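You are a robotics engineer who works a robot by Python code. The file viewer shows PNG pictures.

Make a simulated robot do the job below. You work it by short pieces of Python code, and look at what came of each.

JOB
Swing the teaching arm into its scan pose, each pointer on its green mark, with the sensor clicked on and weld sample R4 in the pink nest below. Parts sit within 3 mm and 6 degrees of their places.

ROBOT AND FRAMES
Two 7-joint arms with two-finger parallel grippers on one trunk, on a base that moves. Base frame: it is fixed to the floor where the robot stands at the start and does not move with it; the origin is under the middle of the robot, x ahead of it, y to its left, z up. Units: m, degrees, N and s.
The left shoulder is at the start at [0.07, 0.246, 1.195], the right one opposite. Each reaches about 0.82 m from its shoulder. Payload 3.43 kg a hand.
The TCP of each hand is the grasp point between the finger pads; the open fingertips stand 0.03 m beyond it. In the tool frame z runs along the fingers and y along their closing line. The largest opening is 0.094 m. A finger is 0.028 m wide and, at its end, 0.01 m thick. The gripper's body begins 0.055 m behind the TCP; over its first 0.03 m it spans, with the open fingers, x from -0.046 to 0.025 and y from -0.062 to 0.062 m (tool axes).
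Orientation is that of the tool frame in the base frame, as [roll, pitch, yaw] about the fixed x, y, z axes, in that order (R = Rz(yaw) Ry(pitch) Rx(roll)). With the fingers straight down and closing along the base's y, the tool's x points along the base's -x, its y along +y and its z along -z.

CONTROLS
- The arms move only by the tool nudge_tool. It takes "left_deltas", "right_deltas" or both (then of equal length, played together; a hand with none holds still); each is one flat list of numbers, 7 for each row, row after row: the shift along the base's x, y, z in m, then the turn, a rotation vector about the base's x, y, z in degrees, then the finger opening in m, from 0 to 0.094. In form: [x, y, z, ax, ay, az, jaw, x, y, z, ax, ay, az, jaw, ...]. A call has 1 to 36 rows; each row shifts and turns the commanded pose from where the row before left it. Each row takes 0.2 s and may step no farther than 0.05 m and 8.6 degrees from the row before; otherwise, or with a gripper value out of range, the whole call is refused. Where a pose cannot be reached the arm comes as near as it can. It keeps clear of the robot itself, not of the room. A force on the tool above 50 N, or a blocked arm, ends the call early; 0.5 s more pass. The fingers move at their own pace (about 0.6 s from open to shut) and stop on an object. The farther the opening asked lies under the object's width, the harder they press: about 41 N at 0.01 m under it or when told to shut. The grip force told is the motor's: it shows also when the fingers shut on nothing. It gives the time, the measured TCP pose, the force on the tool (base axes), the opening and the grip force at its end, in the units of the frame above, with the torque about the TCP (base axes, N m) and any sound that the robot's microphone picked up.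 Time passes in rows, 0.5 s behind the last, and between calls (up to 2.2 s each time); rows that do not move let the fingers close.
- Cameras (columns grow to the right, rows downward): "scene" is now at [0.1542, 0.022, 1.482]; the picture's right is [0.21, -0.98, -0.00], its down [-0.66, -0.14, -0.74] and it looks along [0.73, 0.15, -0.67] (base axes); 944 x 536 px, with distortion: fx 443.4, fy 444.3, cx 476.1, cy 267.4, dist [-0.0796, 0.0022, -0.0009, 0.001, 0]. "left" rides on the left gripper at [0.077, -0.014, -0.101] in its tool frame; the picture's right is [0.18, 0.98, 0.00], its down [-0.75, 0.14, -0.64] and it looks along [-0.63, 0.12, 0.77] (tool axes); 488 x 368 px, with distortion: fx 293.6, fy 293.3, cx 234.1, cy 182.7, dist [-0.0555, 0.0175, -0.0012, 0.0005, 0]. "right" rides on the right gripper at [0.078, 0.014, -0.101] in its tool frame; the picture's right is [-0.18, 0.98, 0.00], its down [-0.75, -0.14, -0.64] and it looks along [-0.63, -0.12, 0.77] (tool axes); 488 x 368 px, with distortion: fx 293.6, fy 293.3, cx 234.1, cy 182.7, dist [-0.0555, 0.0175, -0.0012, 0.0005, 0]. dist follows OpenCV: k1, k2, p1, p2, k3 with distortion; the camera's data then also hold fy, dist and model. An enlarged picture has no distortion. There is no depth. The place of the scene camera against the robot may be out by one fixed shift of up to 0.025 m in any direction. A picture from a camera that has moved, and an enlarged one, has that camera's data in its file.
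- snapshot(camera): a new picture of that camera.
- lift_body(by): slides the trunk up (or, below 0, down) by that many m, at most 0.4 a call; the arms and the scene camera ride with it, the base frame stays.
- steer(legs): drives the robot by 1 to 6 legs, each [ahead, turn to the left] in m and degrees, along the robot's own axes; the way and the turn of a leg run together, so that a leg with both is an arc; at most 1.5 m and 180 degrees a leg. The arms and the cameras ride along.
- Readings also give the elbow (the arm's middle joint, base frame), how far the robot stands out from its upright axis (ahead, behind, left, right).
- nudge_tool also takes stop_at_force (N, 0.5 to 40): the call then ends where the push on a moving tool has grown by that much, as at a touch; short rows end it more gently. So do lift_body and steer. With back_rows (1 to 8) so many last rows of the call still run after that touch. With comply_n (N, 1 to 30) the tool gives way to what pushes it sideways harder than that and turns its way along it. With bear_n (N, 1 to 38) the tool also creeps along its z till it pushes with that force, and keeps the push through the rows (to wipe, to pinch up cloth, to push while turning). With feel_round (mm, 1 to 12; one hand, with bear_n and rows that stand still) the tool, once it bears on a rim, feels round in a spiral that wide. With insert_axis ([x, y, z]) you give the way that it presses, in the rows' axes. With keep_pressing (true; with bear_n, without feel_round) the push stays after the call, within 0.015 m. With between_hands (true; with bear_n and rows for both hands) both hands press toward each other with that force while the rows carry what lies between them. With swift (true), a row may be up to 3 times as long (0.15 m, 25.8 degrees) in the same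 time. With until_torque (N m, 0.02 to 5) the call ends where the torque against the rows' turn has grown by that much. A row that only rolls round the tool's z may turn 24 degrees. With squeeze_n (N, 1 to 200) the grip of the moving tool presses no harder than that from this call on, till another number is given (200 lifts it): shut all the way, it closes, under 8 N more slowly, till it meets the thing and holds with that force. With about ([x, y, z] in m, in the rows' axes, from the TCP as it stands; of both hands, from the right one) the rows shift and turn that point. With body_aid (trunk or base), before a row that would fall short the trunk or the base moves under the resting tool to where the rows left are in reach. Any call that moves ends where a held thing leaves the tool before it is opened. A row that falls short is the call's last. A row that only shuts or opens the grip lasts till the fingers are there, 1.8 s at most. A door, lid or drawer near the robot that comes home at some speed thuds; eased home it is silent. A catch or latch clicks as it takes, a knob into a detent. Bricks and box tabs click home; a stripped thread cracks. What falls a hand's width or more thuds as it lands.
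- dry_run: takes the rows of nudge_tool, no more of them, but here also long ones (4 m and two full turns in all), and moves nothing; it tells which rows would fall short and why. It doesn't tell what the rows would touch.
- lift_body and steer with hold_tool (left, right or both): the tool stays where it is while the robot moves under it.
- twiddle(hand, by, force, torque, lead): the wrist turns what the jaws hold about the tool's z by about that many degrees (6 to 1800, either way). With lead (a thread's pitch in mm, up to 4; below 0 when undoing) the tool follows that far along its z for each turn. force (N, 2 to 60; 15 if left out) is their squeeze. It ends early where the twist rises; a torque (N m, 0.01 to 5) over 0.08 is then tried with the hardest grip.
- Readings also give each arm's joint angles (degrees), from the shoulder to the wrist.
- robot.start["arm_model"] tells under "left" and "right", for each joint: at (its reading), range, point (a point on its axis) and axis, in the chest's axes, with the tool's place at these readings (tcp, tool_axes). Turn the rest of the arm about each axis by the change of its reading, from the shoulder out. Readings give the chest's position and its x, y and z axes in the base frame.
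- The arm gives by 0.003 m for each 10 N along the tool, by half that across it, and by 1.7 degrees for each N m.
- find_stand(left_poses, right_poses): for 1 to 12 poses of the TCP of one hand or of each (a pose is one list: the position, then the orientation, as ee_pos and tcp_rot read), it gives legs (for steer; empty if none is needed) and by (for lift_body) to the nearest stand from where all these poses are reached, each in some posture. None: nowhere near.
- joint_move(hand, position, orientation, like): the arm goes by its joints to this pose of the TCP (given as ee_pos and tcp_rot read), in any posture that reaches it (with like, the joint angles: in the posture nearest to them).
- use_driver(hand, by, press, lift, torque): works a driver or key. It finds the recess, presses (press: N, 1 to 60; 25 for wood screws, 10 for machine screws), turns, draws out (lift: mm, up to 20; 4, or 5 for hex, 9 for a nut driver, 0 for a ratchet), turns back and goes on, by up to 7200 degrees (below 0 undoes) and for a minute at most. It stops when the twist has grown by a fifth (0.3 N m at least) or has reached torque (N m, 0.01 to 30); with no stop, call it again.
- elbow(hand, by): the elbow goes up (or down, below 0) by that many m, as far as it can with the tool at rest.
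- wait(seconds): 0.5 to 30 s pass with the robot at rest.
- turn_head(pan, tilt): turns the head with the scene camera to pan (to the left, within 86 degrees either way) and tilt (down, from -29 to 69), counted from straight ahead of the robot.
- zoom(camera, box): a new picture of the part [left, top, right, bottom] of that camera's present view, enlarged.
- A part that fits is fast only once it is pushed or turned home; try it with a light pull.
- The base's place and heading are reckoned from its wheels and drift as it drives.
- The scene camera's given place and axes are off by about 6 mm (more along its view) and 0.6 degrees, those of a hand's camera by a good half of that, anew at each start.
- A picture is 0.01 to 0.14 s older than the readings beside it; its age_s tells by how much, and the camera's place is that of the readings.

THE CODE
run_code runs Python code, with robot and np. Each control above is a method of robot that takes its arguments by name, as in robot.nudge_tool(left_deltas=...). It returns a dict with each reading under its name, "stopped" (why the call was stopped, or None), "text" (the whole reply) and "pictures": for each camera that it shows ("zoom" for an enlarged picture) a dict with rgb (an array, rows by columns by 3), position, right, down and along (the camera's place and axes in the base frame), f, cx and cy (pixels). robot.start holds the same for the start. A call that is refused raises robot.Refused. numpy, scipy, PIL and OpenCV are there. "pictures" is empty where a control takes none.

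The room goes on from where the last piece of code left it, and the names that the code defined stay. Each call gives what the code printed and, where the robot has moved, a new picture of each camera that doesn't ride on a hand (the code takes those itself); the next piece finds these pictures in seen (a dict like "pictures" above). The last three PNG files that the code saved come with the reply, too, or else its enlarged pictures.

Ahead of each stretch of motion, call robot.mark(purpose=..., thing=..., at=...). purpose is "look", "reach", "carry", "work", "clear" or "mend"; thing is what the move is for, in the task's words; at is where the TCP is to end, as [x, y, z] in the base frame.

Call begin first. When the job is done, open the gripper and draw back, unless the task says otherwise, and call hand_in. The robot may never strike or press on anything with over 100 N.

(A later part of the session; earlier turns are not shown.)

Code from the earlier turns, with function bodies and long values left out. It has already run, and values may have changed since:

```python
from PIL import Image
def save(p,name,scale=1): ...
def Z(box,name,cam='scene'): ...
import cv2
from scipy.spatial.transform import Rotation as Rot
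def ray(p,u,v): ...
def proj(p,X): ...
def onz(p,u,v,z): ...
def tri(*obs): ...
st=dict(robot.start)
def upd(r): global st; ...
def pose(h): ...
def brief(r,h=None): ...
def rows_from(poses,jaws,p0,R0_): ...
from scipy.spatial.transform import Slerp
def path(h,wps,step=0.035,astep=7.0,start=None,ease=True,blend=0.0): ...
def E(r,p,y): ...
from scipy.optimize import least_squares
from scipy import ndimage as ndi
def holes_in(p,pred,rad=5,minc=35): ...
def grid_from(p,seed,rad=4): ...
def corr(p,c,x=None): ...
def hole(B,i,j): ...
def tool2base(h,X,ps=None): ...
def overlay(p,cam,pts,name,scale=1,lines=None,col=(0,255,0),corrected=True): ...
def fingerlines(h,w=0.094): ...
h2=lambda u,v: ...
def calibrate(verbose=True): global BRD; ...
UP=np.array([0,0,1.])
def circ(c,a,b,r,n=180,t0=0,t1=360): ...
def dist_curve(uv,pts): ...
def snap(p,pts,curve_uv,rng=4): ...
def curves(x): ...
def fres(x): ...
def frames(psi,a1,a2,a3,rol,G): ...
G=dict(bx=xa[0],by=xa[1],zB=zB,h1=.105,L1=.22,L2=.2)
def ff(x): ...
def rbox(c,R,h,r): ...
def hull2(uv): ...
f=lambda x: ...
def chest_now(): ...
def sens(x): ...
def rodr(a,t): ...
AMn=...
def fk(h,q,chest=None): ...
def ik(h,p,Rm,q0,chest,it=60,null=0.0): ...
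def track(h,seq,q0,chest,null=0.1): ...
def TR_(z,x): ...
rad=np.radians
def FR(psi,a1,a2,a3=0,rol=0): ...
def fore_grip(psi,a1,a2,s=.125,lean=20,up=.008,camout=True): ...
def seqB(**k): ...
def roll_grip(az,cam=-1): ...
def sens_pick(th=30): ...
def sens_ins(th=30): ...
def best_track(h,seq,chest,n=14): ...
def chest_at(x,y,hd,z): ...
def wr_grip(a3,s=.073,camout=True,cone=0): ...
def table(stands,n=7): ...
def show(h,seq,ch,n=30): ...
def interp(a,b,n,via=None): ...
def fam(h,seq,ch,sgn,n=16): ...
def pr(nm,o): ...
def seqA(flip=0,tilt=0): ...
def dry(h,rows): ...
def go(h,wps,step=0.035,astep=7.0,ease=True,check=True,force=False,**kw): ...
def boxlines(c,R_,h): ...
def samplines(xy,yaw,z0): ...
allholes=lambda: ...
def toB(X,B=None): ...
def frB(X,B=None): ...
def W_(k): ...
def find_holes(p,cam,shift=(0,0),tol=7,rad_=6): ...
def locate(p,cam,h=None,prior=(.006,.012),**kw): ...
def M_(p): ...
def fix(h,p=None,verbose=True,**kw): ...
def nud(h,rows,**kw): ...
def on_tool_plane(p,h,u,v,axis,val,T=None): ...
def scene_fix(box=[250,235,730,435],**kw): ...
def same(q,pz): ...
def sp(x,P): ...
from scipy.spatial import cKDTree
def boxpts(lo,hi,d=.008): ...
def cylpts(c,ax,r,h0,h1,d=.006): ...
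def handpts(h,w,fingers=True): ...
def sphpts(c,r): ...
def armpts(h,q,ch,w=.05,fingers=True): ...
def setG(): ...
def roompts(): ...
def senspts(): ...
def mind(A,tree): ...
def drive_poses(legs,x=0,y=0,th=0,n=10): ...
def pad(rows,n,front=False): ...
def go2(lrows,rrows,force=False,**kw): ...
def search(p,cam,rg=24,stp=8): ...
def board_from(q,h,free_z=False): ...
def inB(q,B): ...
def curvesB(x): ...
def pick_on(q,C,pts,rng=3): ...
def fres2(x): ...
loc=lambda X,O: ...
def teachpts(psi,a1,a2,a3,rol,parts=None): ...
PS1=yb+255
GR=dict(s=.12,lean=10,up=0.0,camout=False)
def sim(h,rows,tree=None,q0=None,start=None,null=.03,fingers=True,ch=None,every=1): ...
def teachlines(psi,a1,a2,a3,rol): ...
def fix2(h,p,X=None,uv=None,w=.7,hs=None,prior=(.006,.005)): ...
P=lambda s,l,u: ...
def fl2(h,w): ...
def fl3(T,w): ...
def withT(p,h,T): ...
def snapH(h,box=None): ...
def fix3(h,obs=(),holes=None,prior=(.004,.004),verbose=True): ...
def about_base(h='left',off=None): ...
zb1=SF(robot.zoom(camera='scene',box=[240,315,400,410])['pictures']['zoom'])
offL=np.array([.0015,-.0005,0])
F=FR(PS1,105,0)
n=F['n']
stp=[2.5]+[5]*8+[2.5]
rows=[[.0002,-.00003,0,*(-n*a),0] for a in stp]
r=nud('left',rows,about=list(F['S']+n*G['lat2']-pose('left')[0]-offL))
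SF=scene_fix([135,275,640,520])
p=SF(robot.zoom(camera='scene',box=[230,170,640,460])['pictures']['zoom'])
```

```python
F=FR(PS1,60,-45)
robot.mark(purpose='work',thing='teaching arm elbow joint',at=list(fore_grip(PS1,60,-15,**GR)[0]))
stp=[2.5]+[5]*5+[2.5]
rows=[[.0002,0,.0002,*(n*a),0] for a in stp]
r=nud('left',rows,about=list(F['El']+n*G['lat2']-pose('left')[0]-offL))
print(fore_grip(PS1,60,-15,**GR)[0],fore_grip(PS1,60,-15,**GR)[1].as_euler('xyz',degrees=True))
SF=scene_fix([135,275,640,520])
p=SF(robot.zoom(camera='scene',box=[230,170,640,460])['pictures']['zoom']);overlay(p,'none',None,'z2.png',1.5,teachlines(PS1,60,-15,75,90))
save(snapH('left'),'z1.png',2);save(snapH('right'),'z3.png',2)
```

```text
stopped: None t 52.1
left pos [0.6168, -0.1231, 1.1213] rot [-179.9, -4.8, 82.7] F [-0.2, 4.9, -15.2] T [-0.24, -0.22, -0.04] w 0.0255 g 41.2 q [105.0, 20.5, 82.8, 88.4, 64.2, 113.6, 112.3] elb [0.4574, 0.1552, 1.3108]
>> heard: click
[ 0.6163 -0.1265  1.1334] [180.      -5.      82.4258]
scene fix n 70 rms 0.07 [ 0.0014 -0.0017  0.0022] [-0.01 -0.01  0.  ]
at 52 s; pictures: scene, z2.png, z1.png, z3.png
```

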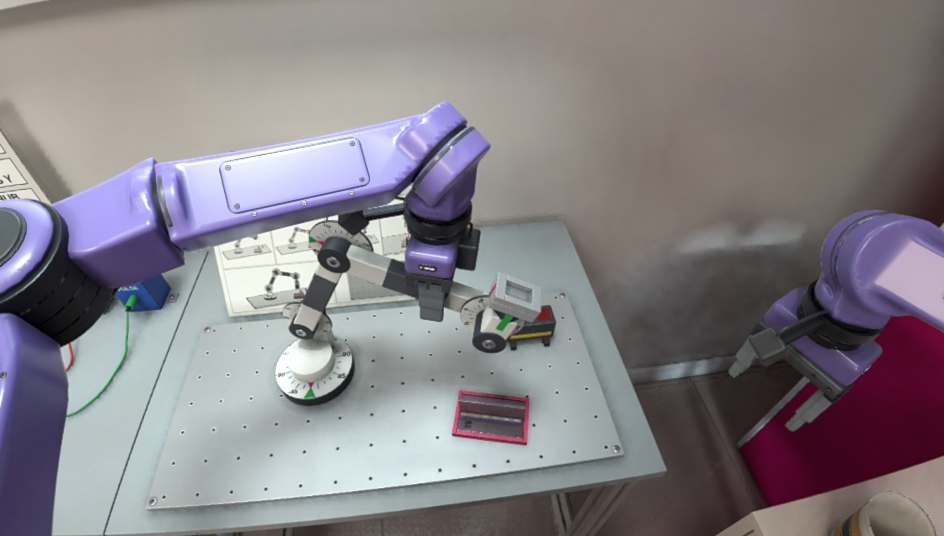

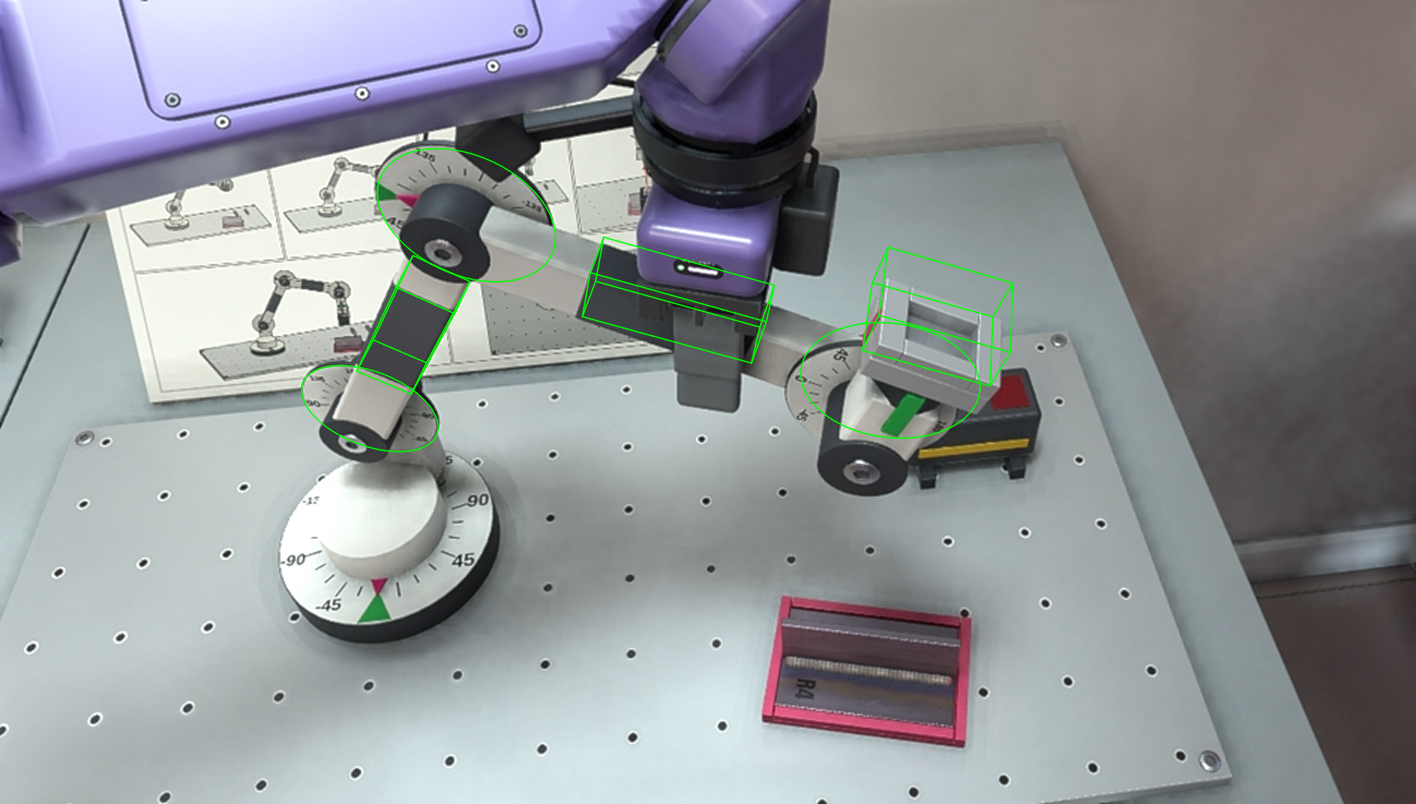

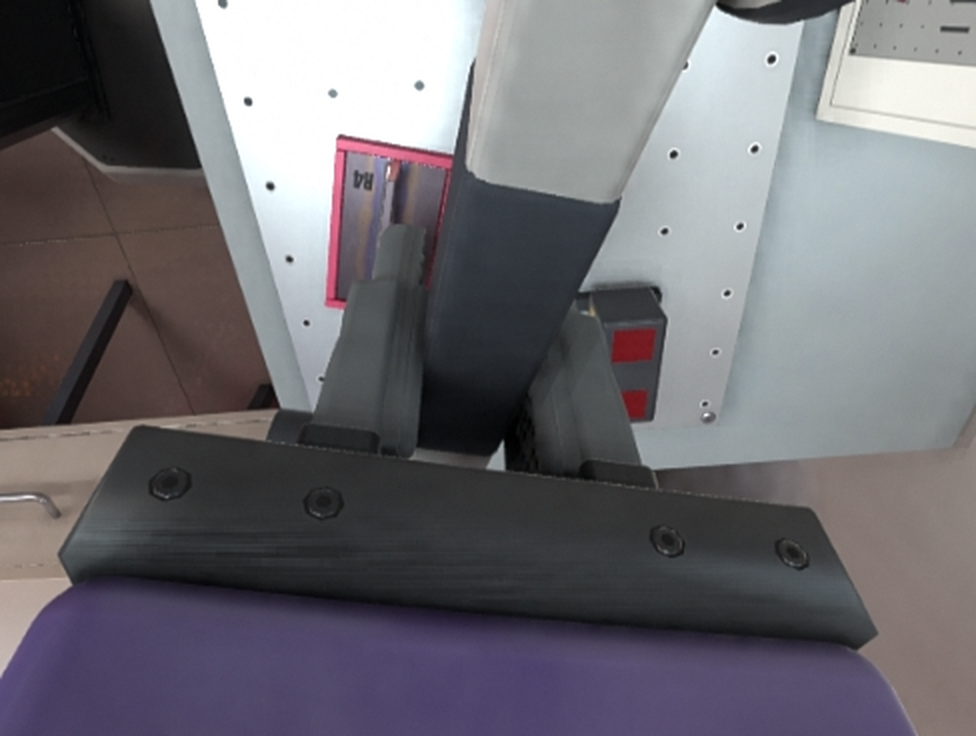

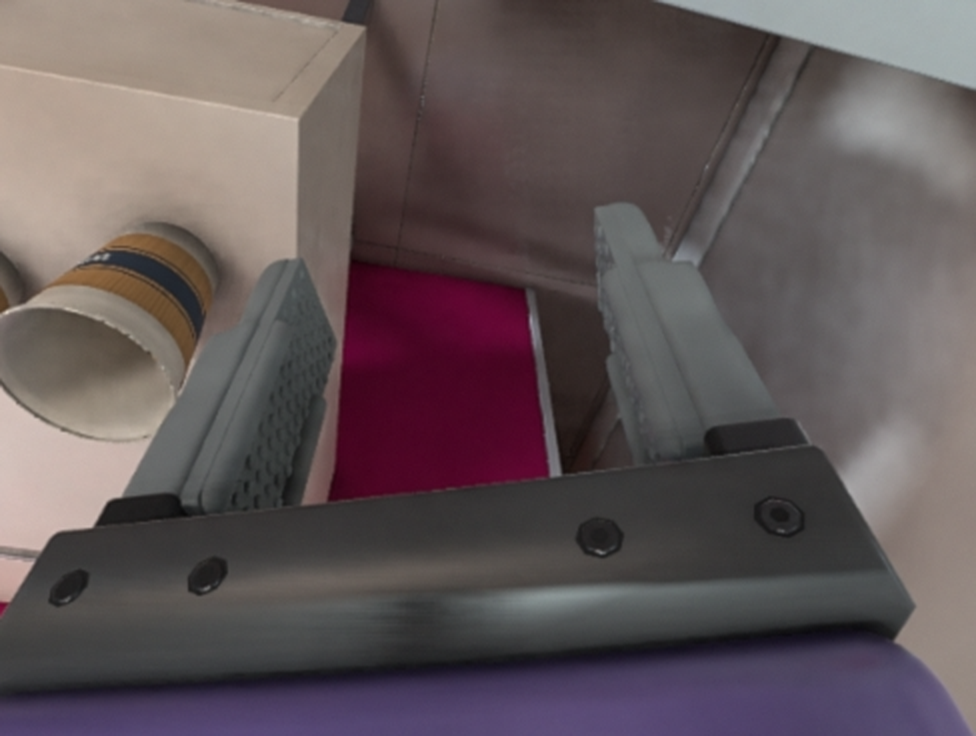

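```python
LATS=dict(sh=-.002,el=.0245,wr=.0625)
def zoom_at(X,half=40,cam='scene'):
    p0=SF(robot.snapshot(camera='scene')['pictures']['scene']);u,v=proj(p0,X)[0]
    return SF(robot.zoom(camera='scene',box=[int(u-half*1.76),int(v-half),int(u+half*1.76),int(v+half)])['pictures']['zoom'])
def washer(p,X,R=55):
    u,v=np.int32(proj(p,X)[0]);g=p['rgb'].astype(float).mean(2)[v-R:v+R,u-R:u+R]
    m=ndi.binary_fill_holes(ndi.binary_closing(g>85,iterations=1));lab,k=ndi.label(m);best=None
    for i in range(1,k+1):
        mm=lab==i
        if mm[0].any() or mm[-1].any() or mm[:,0].any() or mm[:,-1].any() or mm.sum()<300: continue
        cnt=max(cv2.findContours(np.uint8(mm),cv2.RETR_EXTERNAL,cv2.CHAIN_APPROX_NONE)[0],key=len);e=cv2.fitEllipse(cv2.convexHull(cnt))
        if best is None or mm.sum()>best[0]: best=(mm.sum(),e)
    return None if best is None else (best[1][0][0]+u-R,best[1][0][1]+v-R)
def on_plane(p,uv,P0,nn):
    o,d=ray(p,*uv);return o+d*((P0-o)@nn)/(d@nn)
def hubs(a1=60,a2=-15,save_=True):
    F=FR(PS1,a1,a2);out={};ims=[]
    for k,Pt in(('sh',F['S']),('el',F['El']),('wr',F['W'])):
        X=Pt+F['n']*LATS[k];p=zoom_at(X,45);uv=washer(p,X,70);out[k]=(p,uv)
        im=p['rgb'].copy()
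        if uv: cv2.drawMarker(im,(int(uv[0]),int(uv[1])),(0,255,0),cv2.MARKER_CROSS,14,1)
        ims.append(im[:,220:720])
        if uv:
            Y=on_plane(p,uv,X,F['n'])-X;print(k,np.round(uv,1),'off e,z',np.round([Y@F['e'],Y[2]],4))
    if save_: Image.fromarray(np.concatenate(ims,1)).save('z1.png')
    return out
H=hubs(60,-20)
```

```text
sh [464.2 282.7] off e,z [-0.0091 -0.0086]
Traceback (most recent call last):
  File "code61", line 28, in <module>
    H=hubs(60,-20)
  File "code61", line 20, in hubs
    X=Pt+F['n']*LATS[k];p=zoom_at(X,45);uv=washer(p,X,70);out[k]=(p,uv)
                                           ~~~~~~^^^^^^^^
  File "code61", line 12, in washer
    cnt=max(cv2.findContours(np.uint8(mm),cv2.RETR_EXTERNAL,cv2.CHAIN_APPROX_NONE)[0],key=len);e=cv2.fitEllipse(cv2.convexHull(cnt))
                                                                                                 ~~~~~~~~~~~~~~^^^^^^^^^^^^^^^^^^^^^
cv2.error: OpenCV(4.12.0) /io/opencv/modules/imgproc/src/shapedescr.cpp:361: error: (-201:Incorrect size of input array) There should be at least 5 points to fit the ellipse in function 'fitEllipseNoDirect'
at 52 s; pictures: 148_zoom.png, 150_zoom.png
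```

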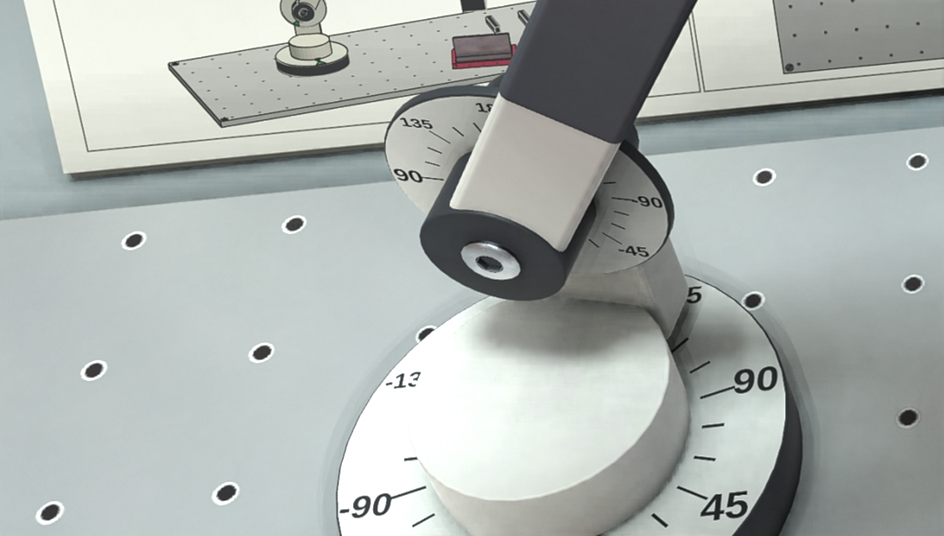

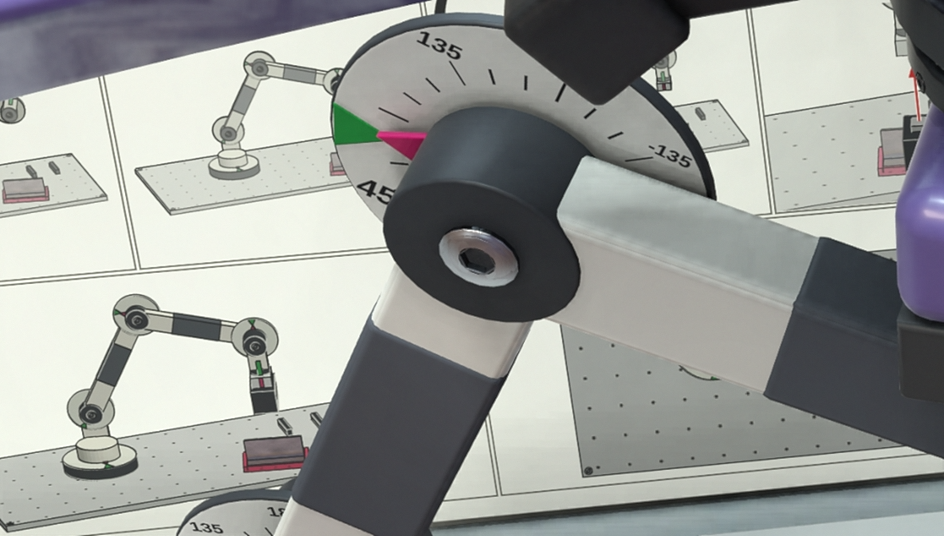

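```python
def edge_fit(items,x0,build,scale,prior=None,iters=((10,2.),(5,1.),(3,1.)),minc=8):
    """items: list of (pic,key); build(x)->{key:3D polyline}; snaps to edges along normals"""
    x=np.array(x0,float);Gs={id(p):ndi.gaussian_filter(p['rgb'].astype(float),(.9,.9,0)) for p,k in items}
    for rng_,fs in iters:
        C=build(x);tg=[]
        for p,k in items:
            uv=proj(p,C[k]);d=np.gradient(uv,axis=0);nn=np.stack([-d[:,1],d[:,0]],1);nn/=np.linalg.norm(nn,axis=1)[:,None]+1e-9
            s=np.arange(-rng_,rng_+.01,.25);Pp=uv[:,None]+s[None,:,None]*nn[:,None];g=Gs[id(p)]
            v=np.stack([ndi.map_coordinates(g[...,c],[Pp[...,1],Pp[...,0]],order=1,mode='nearest') for c in range(3)],-1)
            gr=np.linalg.norm(v[:,2:]-v[:,:-2],axis=-1)*2;i=gr.argmax(1);ok=(gr.max(1)>minc)&(i>0)&(i<gr.shape[1]-1)&(uv[:,0]>3)&(uv[:,1]>3)&(uv[:,0]<g.shape[1]-3)&(uv[:,1]<g.shape[0]-3)
            tg.append((Pp[np.arange(len(uv)),i+1],nn,ok))
        def f(x):
            C=build(x);r=[(((proj(p,C[k])-t)*nn).sum(1))[ok] for (p,k),(t,nn,ok) in zip(items,tg)]
            return np.concatenate(r+([prior(x)] if prior else []))
        s_=least_squares(f,x,x_scale=scale,loss='cauchy',f_scale=fs);x=s_.x
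    return x,s_,tg
def arcs(x):
    psi,a1,a2,th,hl=x[:5];F=FR(psi,a1,a2);C={}
    for k,(nm,Pt) in enumerate((('sh',F['S']),('el',F['El']),('wr',F['W']))):
        l=-.0531+k*.0266+.0213
        C[nm+'_df']=circ(Pt+F['n']*(l+th),F['e'],UP,.04,50,10,200);C[nm+'_db']=circ(Pt+F['n']*l,F['e'],UP,.04,30,45,135)
        C[nm+'_h']=circ(Pt+F['n']*(x[5] if k==2 else hl+k*.0266),F['e'],UP,.0224 if k==0 else .02,30,190,350)
    return C
def measure(a1=60,a2=-15,name='z1.png',psi=None):
    psi=psi or PS1;F=FR(psi,a1,a2);pics={k:zoom_at(Pt+F['n']*LATS[k]*.5,45) for k,Pt in(('sh',F['S']),('el',F['El']),('wr',F['W']))}
    items=[(pics[k],k+s) for k in pics for s in('_df','_h')]
    x,s,tg=edge_fit(items,[psi,a1,a2,.003,-.004,.060],arcs,[1,1,1,.004,.004,.004],lambda x:np.array([(x[0]-psi)/.05]),iters=((16,3.),(8,2.),(4,1.),(3,1.)))
    print('psi',round(x[0]-PS1,2),'a1',round(x[1],2),'a2',round(x[2],2),x[3:],'med res',np.median(np.abs(s.fun)).round(2))
    C=arcs(x);Image.fromarray(np.concatenate([overlay(pics[k],'none',None,None,1,[C[k+'_df'],C[k+'_h']])[:,222:722] for k in pics],1)).save(name)
    return x,pics
x,pics=measure(60,-19.5)
```

```text
psi -0.25 a1 60.5 a2 -20.05 [ 0.0023 -0.0071  0.0601] med res 0.59
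at 52 s; pictures: z1.png
```

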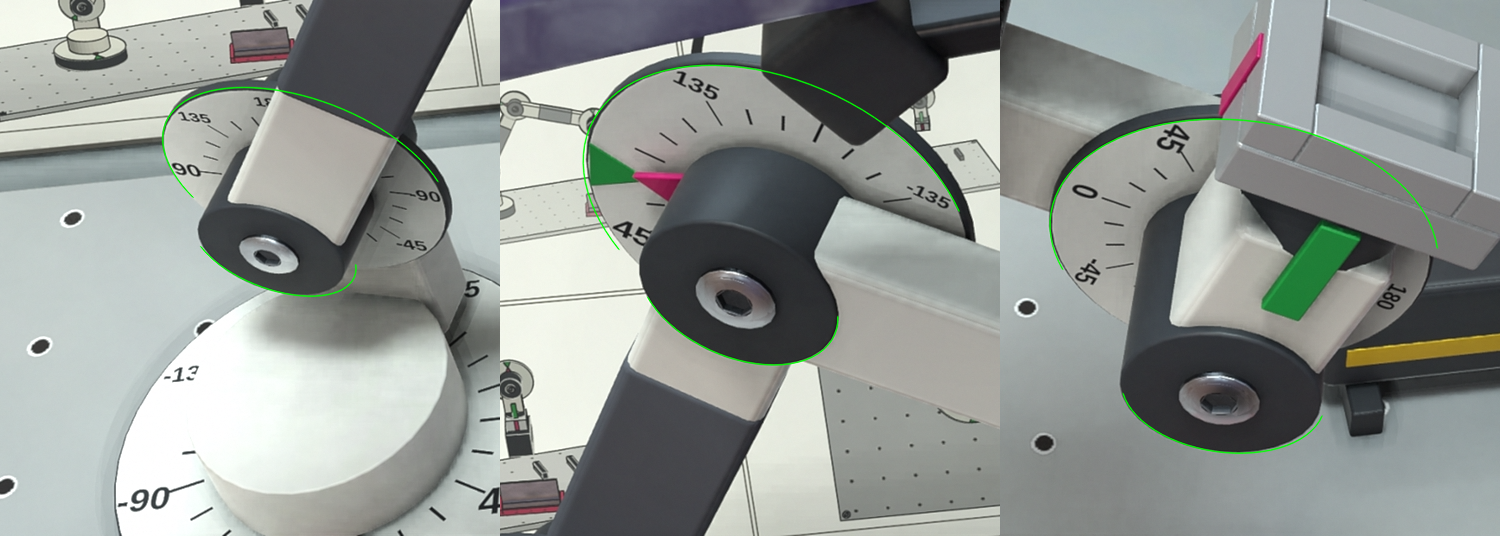

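```python
F=FR(PS1,60.3,-20)
rows=[[0,-.0003,0,*(n*a*.0),0] for a in(1,)]
# shift the grip point along the elbow arc; the hand already has the final tilt
d=F['p2']*.12*rad(4.2)
r=nud('left',[[*(d/3+[0,-.0002,0]),0,0,0,0]]*3)
SF=scene_fix([135,275,640,520]);x,pics=measure(60.3,-16)
```

```text
stopped: None t 53.1
left pos [0.6171, -0.1259, 1.1293] rot [-179.9, -4.2, 82.8] F [2.0, 6.5, -13.2] T [-0.5, -0.13, -0.1] w 0.0254 g 41.2 q [105.6, 20.2, 83.4, 87.7, 64.7, 114.2, 112.0] elb [0.4566, 0.155, 1.3172]
scene fix n 69 rms 0.06 [ 0.0014 -0.0018  0.0023] [-0.01 -0.02  0.  ]
psi -0.11 a1 60.5 a2 -16.4 [ 0.0021 -0.0072  0.0599] med res 0.66
at 53 s; pictures: scene, z1.png
```

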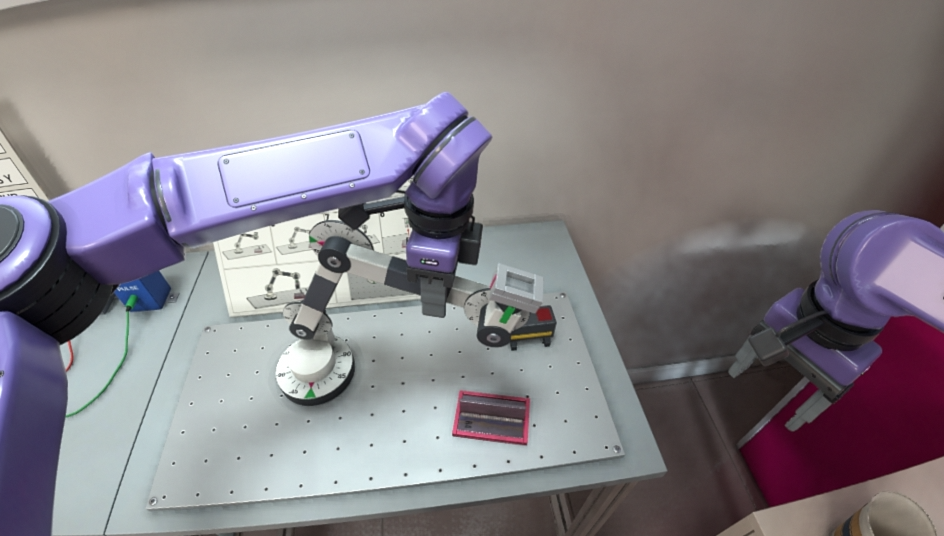

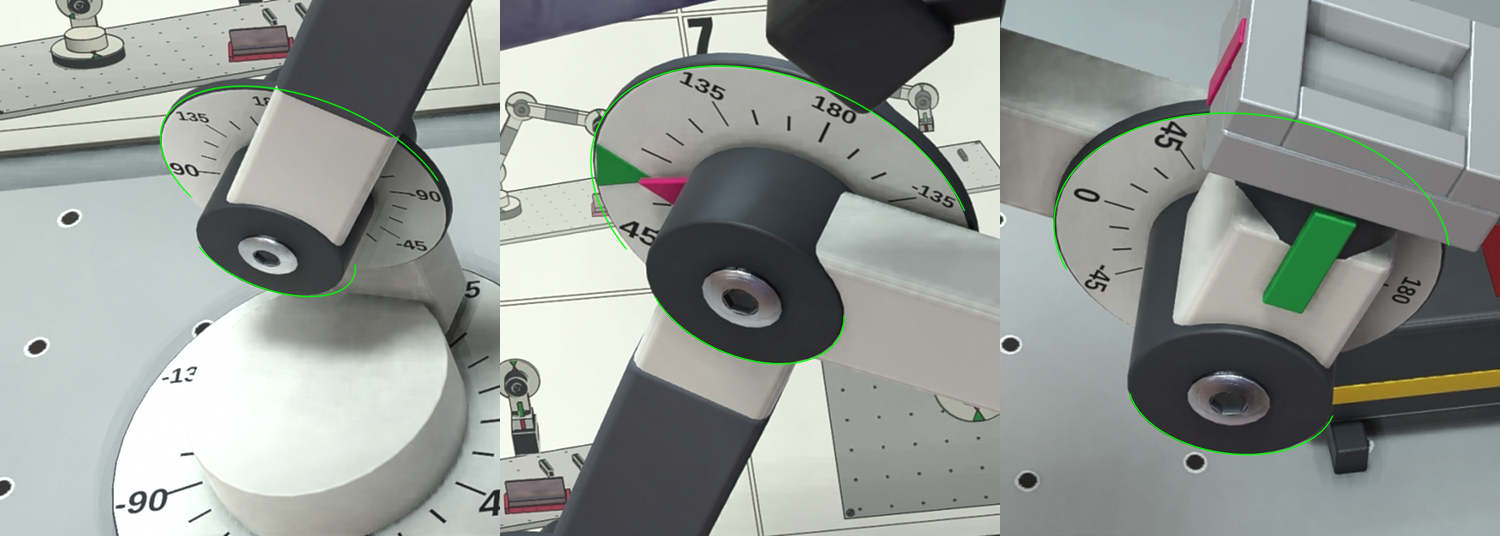

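```python
F=FR(PS1,60.3,-16);d=F['p2']*.12*rad(1.6)
r=nud('left',[[*(d/2+[0,-.0002,0]),0,0,0,0]]*2)
SF=scene_fix([135,275,640,520]);x,pics=measure(60.3,-15)
```

```text
stopped: None t 53.9
left pos [0.6171, -0.1278, 1.1343] rot [-179.8, -4.2, 82.8] F [2.5, 6.6, -11.5] T [-0.52, -0.15, -0.1] w 0.0254 g 41.0 q [106.0, 20.0, 83.5, 87.4, 64.9, 114.7, 111.6] elb [0.4564, 0.1545, 1.3194]
>> heard: click
scene fix n 71 rms 0.07 [ 0.0015 -0.0019  0.0023] [-0.01 -0.02  0.  ]
psi -0.06 a1 60.48 a2 -14.53 [ 0.0022 -0.0071  0.0599] med res 0.65
at 54 s; pictures: scene, z1.png
```

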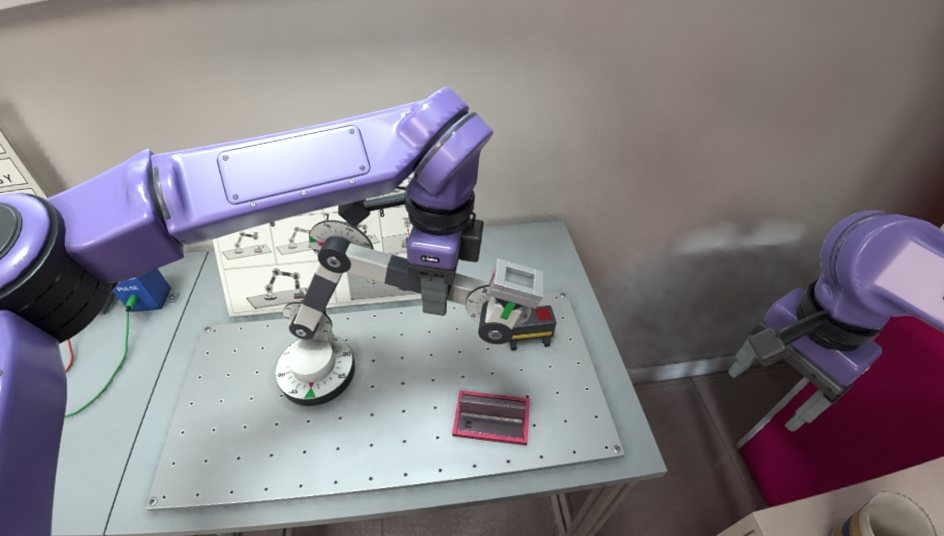

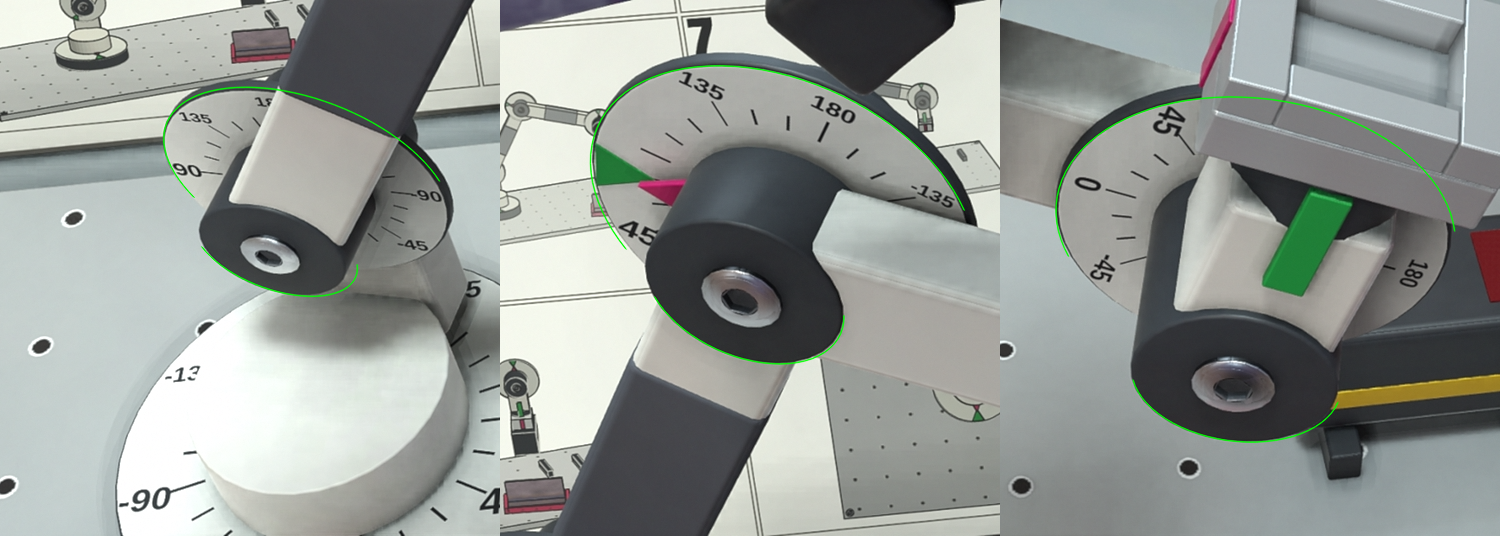

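```python
A1,A2=60.4,-14.6
def wl_grip(a3,s=.038,lat=.072,camout=True,cone=0,a1=None,a2=None):
    F=FR(PS1,a1 or A1,a2 or A2,a3);return F['W']+F['n']*lat+F['d3']*s,TR_(-F['n']*np.cos(rad(cone))+F['d3']*np.sin(rad(cone)),F['d3']*(1 if camout else -1))
ch=chest_now();RightPts=armpts('right',st['right_joint angles'],ch,.07)
def body_pts():
    c,Rc=chest_now();return np.r_[boxpts([-.12,-.17,-.16],[.14,.17,.09],.02),sphpts(np.array([.09,0,.28]),.1)]@Rc.T+c
p,Q=pose('left');zt=Q.apply([0,0,1.])
for camout in(True,False):
    gp2,gq2=wl_grip(A2+90,camout=camout);z2=gq2.apply([0,0,1.])
    mid=Slerp([0,1],Rot.concatenate([Q,gq2]))
    wps=[(p-zt*.055,Q,.05),(p-zt*.06+[-.07,0,0],mid(.25),.055),(gp2-z2*.075+[0,.02,.02],mid(.8),.06),(gp2-z2*.04,gq2,.06),(gp2,gq2,.055)]
    rows=path('left',wps,step=.035,astep=7.5,start=(p,Q,.05));print('camout',camout,len(rows)//7)
    T1=cKDTree(np.r_[teachpts(PS1,A1,A2,A2+90,90),RightPts,roompts()])
    q,ps_=sim('left',rows,T1,every=3);print(dry('left',rows))
    an=np.linspace(A2+90,-90,23)[1:];rowsC=rows_from([wl_grip(a,camout=camout) for a in an],[.034]*len(an),gp2,gq2)
    sim('left',rowsC,lambda i:cKDTree(np.r_[teachpts(PS1,A1,A2,an[i],90,['wlink']),RightPts,roompts()]),q,ps_,every=4)
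    big=rows_from([w[:2] for w in wps]+[wl_grip(a,camout=camout) for a in an],[.05]*(len(wps)+len(an)),p,Q);print(dry('left',big))
```

```text
camout True 21
0 [ 0.617 -0.129  1.151] err 0.0 [108  19  84  86  66 116 110] m 42 (0.01, array([ 0.596, -0.122,  1.152]))
3 [ 0.586 -0.132  1.191] err 0.0 [117  18  82  94  63 120 107] m 41 (0.016, array([ 0.619, -0.121,  1.168]))
6 [ 0.542 -0.135  1.193] err 0.0 [125  16  79 109  56 120 107] m 35 (0.018, array([ 0.569, -0.176,  1.208]))
9 [ 0.518 -0.148  1.186] err 0.0 [132   9  75 119  47 119 106] m 25 (0.01, array([ 0.547, -0.185,  1.196]))
12 [ 0.493 -0.161  1.178] err 0.0 [139   1  72 127  38 119 106] m 17 (0.017, array([ 0.539, -0.187,  1.183]))
15 [ 0.471 -0.174  1.171] err 0.0 [145  -9  70 134  28 120 106] m 10 (0.044, array([ 0.508, -0.213,  1.177]))
18 [ 0.501 -0.196  1.154] err 0.0 [145 -17  58 134   8 119 103] m 6 (0.023, array([ 0.528, -0.231,  1.16 ]))
20 [ 0.544 -0.204  1.152] err 0.0 [140 -14  52 128   1 115 100] m 9 (0.008, array([ 0.55 , -0.235,  1.158]))
left hand would fall short: row 16, 19 (row 16: the arm would meet the robot's body; short by 0.005 m and 4.0 degrees; another posture of the arm reaches the last pose; with body_aid the robot looks for a place from which the rows are in reach)
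0 [ 0.544 -0.208  1.15 ] err 0.0 [140 -15  52 128   1 115  92] m 8 (0.008, array([ 0.555, -0.199,  1.169]))
4 [ 0.542 -0.224  1.138] err 0.0 [136 -17  53 124  -1 117  60] m 6 (0.008, array([ 0.552, -0.226,  1.16 ]))
8 [ 0.541 -0.231  1.12 ] err 0.0 [130 -18  52 122  -7 122  25] m 5 (0.008, array([ 0.548, -0.25 ,  1.097]))
12 [ 0.541 -0.229  1.1  ] err 0.0 [124 -18  50 120 -13 127  -8] m 5 (0.008, array([ 0.551, -0.234,  1.072]))
16 [ 0.543 -0.217  1.085] err 0.0 [121 -17  48 121 -18 129 -39] m 6 (0.008, array([ 0.554, -0.207,  1.058]))
20 [ 0.545 -0.199  1.077] err 0.0 [121 -16  45 123 -20 130 -67] m 7 (0.008, array([ 0.557, -0.185,  1.061]))
21 [ 0.546 -0.194  1.077] err 0.0 [121 -16  44 124 -20 130 -74] m 7 (0.008, array([ 0.558, -0.179,  1.063]))
left hand would fall short: row 3, 4 (row 3: the arm would meet the robot's body; short by 0.005 m and 4.0 degrees; another posture of the arm reaches the last pose; with body_aid the robot looks for a place from which the rows are in reach)
camout False 19
0 [ 0.617 -0.129  1.152] err 0.0 [108  19  84  86  66 116 110] m 42 (0.01, array([ 0.596, -0.122,  1.152]))
3 [ 0.582 -0.132  1.192] err 0.0 [108  28  92 102  64 111 129] m 42 (0.013, array([ 0.612, -0.12 ,  1.165]))
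6 [ 0.537 -0.138  1.191] err 0.0 [102  38 100 125  52 101 160] m 12 (0.033, array([ 0.583, -0.122,  1.174]))
9 [ 0.509 -0.152  1.183] err 0.0 [ 75  33 116 140   9 118 169] m 3 (0.027, array([ 0.553, -0.159,  1.184]))
12 [ 0.482 -0.167  1.175] err 0.031 [ 57  24 111 144 -42 134 167] m 0 (0.03, array([ 0.545, -0.158,  1.176]))
15 [ 0.489 -0.187  1.16 ] err 0.0 [ 13   8 114 141 -79  98 171] m 1 (0.033, array([ 0.526, -0.171,  1.18 ]))
18 [ 0.544 -0.204  1.152] err 0.043 [-32 -23 129 129 -77  33 172] m 0 (0.001, array([ 0.559, -0.192,  1.161]))
left hand would fall short: row 12, 13, 14 (row 12: joint 4, 7 at its end (1 is at the shoulder); short by 0.005 m and 3.0 degrees; another posture of the arm reaches the last pose; with body_aid the robot looks for a place from which the rows are in reach)
0 [ 0.544 -0.208  1.15 ] err 0.006 [-27 -23 129 128 -80  37 172] m 0 (0.007, array([ 0.561, -0.19 ,  1.142]))
4 [ 0.542 -0.224  1.138] err 0.0 [-13 -13 126 124 -85  54 151] m 10 (0.008, array([ 0.552, -0.221,  1.166]))
8 [ 0.541 -0.231  1.12 ] err 0.0 [ -7  -8 124 122 -87  61 127] m 15 (0.008, array([ 0.548, -0.25 ,  1.097]))
12 [ 0.541 -0.229  1.1  ] err 0.0 [ -3  -3 122 120 -88  64 101] m 20 (0.008, array([ 0.55 , -0.237,  1.079]))
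16 [ 0.543 -0.217  1.085] err 0.0 [ -1   3 121 121 -87  67  75] m 23 (0.008, array([ 0.549, -0.246,  1.089]))
20 [ 0.545 -0.199  1.077] err 0.0 [  2   8 121 123 -85  69  47] m 21 (0.008, array([ 0.551, -0.227,  1.067]))
21 [ 0.546 -0.194  1.077] err 0.0 [  2   9 121 124 -85  70  40] m 20 (0.008, array([ 0.552, -0.22 ,  1.063]))
left hand would fall short: row 3, 4, 5, 6 (row 3: joint 4, 7 at its end (1 is at the shoulder); short by 0.029 m and 20.0 degrees; another posture of the arm reaches the last pose; with body_aid the robot looks for a place from which the rows are in reach)
at 54 s; pictures: scene
```

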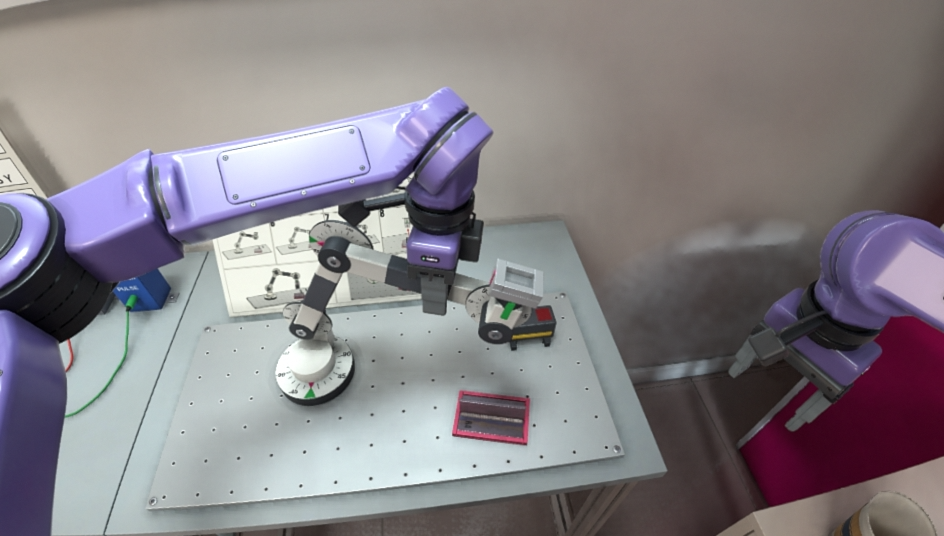

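```python
import io,contextlib
def clear_of(h,rows,tree,q0=None,start=None,sub=2,null=.03,ch=None,skip=0,fingers=True):
    ch=ch or chest_now();p,Q=start or pose(h);q=np.array(q0 if q0 is not None else st[h+'_joint angles'],float);rg=AMn[h]['rg'];out=[]
    for i,r in enumerate(np.reshape(rows,(-1,7))):
        for k in range(sub):
            p=p+r[:3]/sub;Q=Rot.from_rotvec(rad(r[3:6])/sub)*Q;q,e=ik(h,p,Q.as_matrix(),q,ch,25,null/sub)
            T=tree(i) if callable(tree) else tree
            out.append((i,mind(armpts(h,q,ch,r[6],fingers),T)[0],np.minimum(q-rg[:,0],rg[:,1]-q).min(),e))
    o=np.array(out);per=[o[o[:,0]==i,1].min() for i in range(len(rows)//7)]
    print(' clear mm',[int(1000*x) for x in per],'margin',round(o[:,2].min()),'err',o[:,3].max().round(3),'q',q.round().astype(int));return q,(p,Q)
T1=cKDTree(np.r_[teachpts(PS1,A1,A2,A2+90,90),RightPts,roompts()])
for cone in(0,10,20):
  for back in(.032,):
    gp2,gq2=wl_grip(A2+90,cone=cone);z2=gq2.apply([0,0,1.]);mid=Slerp([0,1],Rot.concatenate([Q,gq2]))
    wps=[(p-zt*.058,Q,.05),(p-zt*.07+[-.07,.01,0],mid(.2),.055),(gp2-z2*(back+.018)+[0,.055,.03],mid(.6),.06),(gp2-z2*back,gq2,.06),(gp2,gq2,.055)]
    rows=path('left',wps,step=.035,astep=7.5,start=(p,Q,.05));print('cone',cone,len(rows)//7)
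    q,ps_=clear_of('left',rows,T1);print(dry('left',rows))
    an=np.linspace(A2+90,-90,12)[1:]
    big=rows_from([w[:2] for w in wps]+[wl_grip(a,cone=cone) for a in an]+[(wl_grip(-90,cone=cone)[0]+n*.035,wl_grip(-90,cone=cone)[1])],[.05]*(len(wps)+len(an)+1),p,Q);print(dry('left',big))
```

```text
cone 0 21
 clear mm [10, 13, 12, 18, 25, 32, 28, 20, 16, 16, 22, 23, 20, 14, 13, 12, 12, 12, 13, 8, 8] margin 7 err 0.0 q [140 -14  52 128   0 115 100]
every row is in reach
every row is in reach
cone 10 22
 clear mm [10, 13, 13, 18, 24, 32, 31, 22, 17, 16, 19, 24, 25, 18, 14, 14, 13, 13, 13, 14, 7, 3] margin 2 err 0.0 q [134 -17  48 127 -20 131  92]
every row is in reach
left hand would fall short: row 4 (row 4: the arm would meet the robot's body; short by 0.009 m and 8.0 degrees; another posture of the arm reaches the last pose; with body_aid the robot looks for a place from which the rows are in reach)
cone 20 23
 clear mm [10, 13, 13, 18, 24, 31, 33, 25, 18, 16, 16, 21, 26, 24, 16, 14, 13, 12, 10, 10, 12, 5, 2] margin 1 err 0.0 q [125 -15  44 124 -50 153  71]
left hand would fall short: row 19, 21 (row 19: the arm would meet the robot's body; short by 0.004 m and 4.0 degrees; another posture of the arm reaches the last pose; with body_aid the robot looks for a place from which the rows are in reach)
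left hand would fall short: row 4 (row 4: the arm would meet the robot's body; short by 0.033 m and 28.0 degrees; another posture of the arm reaches the last pose; with body_aid the robot looks for a place from which the rows are in reach)
at 54 s; pictures: scene
```

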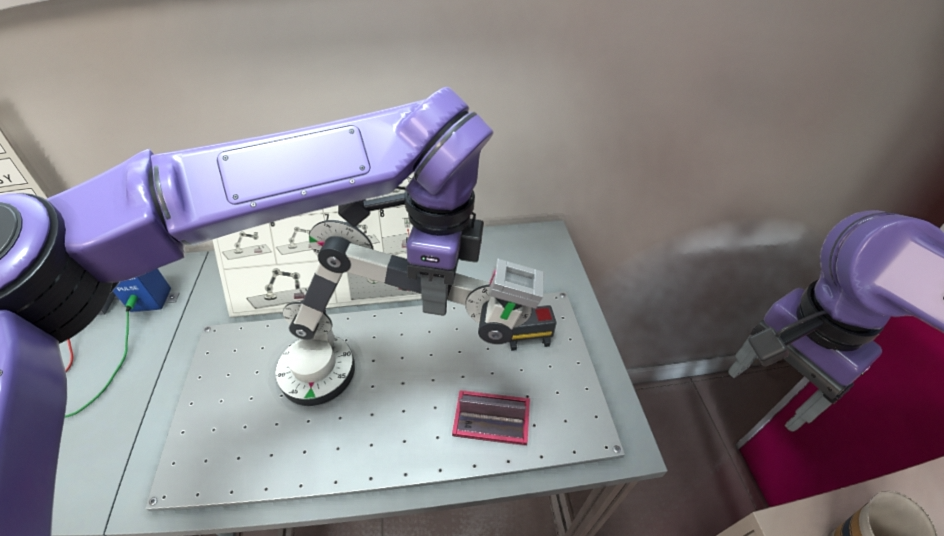

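```python
gp2,gq2=wl_grip(A2+90);z2=gq2.apply([0,0,1.]);mid=Slerp([0,1],Rot.concatenate([Q,gq2]))
wps=[(p-zt*.06,Q,.055),(p-zt*.072+[-.07,.012,0],mid(.2),.055),(gp2-z2*.052+[0,.055,.03],mid(.6),.06),(gp2-z2*.033,gq2,.062)]
rows=[.0004,.001,-.003,0,0,0,.0225,0,0,-.001,0,0,0,.05]+path('left',wps,step=.035,astep=7.5,start=(p,Q,.05))
rows[6]=0.0
t=dry('left',rows);print(t)
if 'short' not in t:
    robot.mark(purpose='reach',thing='teaching arm wrist link',at=list(gp2))
    r=nud('left',rows);print(gp2-z2*.033,gq2.as_euler('xyz',degrees=True))
    p_=snapH('left');overlay(p_,'none',allholes(),'z1.png',2,teachlines(PS1,A1,A2,A2+90,90)+fl3(pose('left'),st['left_width'])[:4])
```

```text
every row is in reach
stopped: None t 59.5
left pos [0.5099, -0.2028, 1.1572] rot [-87.7, -74.9, -100.0] F [0.6, -0.2, 0.3] T [-0.01, -0.02, 0.01] w 0.0617 g 0.1 q [133.8, -10.0, 57.1, 132.7, -11.0, 129.4, 85.9] elb [0.3963, 0.0054, 1.4261]
[ 0.5118 -0.1992  1.1516] [-90.     -75.4    -97.5742]
at 59 s; pictures: scene, z1.png
```

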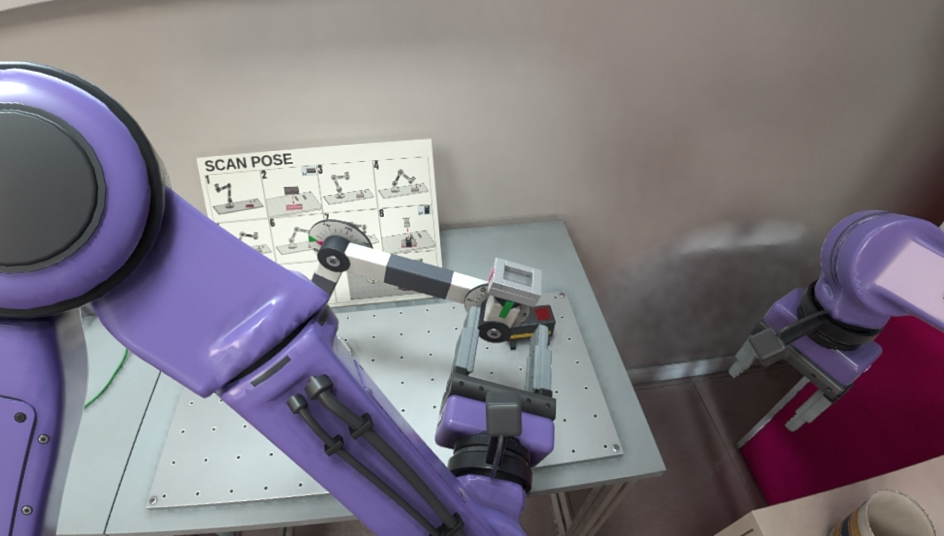

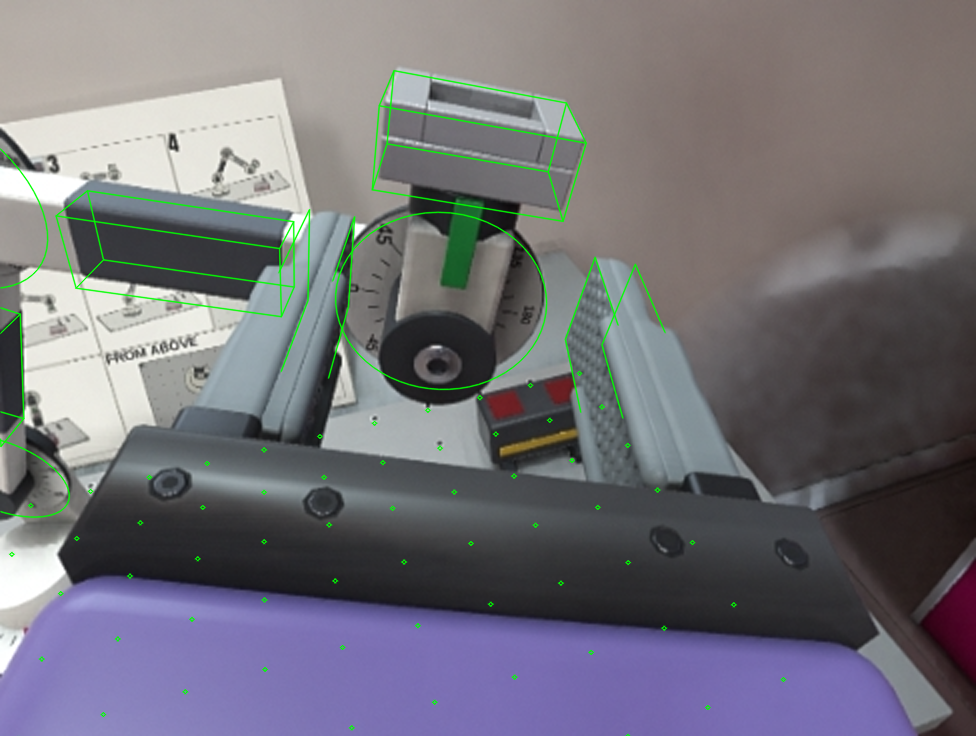

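```python
def SFix():
    global SF
    SF=scene_fix([135,275,640,520])
SFix()
def measure(a1=60,a2=-15,name='z1.png',psi=None,use=('sh','el','wr'),extra=()):
    psi=psi or PS1;F=FR(psi,a1,a2);pics={k:zoom_at(Pt+F['n']*LATS[k]*.5,45) for k,Pt in(('sh',F['S']),('el',F['El']),('wr',F['W'])) if k in use}
    items=[(pics[k],k+s) for k in pics for s in('_df','_h')]+list(extra)
    x,s,tg=edge_fit(items,[psi,a1,a2,.0022,-.0071,.060],arcs,[1,1,1,.004,.004,.004],lambda x:np.array([(x[0]-psi)/.5,*((x[3:]-[.0022,-.0071,.06])/2e-5)]),iters=((12,3.),(6,2.),(4,1.),(3,1.)))
    print('psi',round(x[0]-PS1,2),'a1',round(x[1],2),'a2',round(x[2],2),'rel',round(x[2]-x[1],2),'med res',np.median(np.abs(s.fun)).round(2))
    C=arcs(x);Image.fromarray(np.concatenate([overlay(pics[k],'none',None,None,1,[C[k+'_df'],C[k+'_h']])[:,222:722] for k in pics],1)).save(name)
    return x,pics
x,pics=measure(A1,A2,use=('el','wr'))
zl3=snapH('left',[140,20,330,220]);overlay(zl3,'none',None,'z2.png',2,teachlines(x[0],x[1],x[2],x[2]+90,90)+[arcs(x)['wr_h']])
```

```text
scene fix n 38 rms 0.06 [ 0.0015 -0.0017  0.0023] [-0.01 -0.02  0.  ]
psi -0.06 a1 60.44 a2 -14.45 rel -74.89 med res 0.62
at 59 s; pictures: z1.png, z2.png
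```

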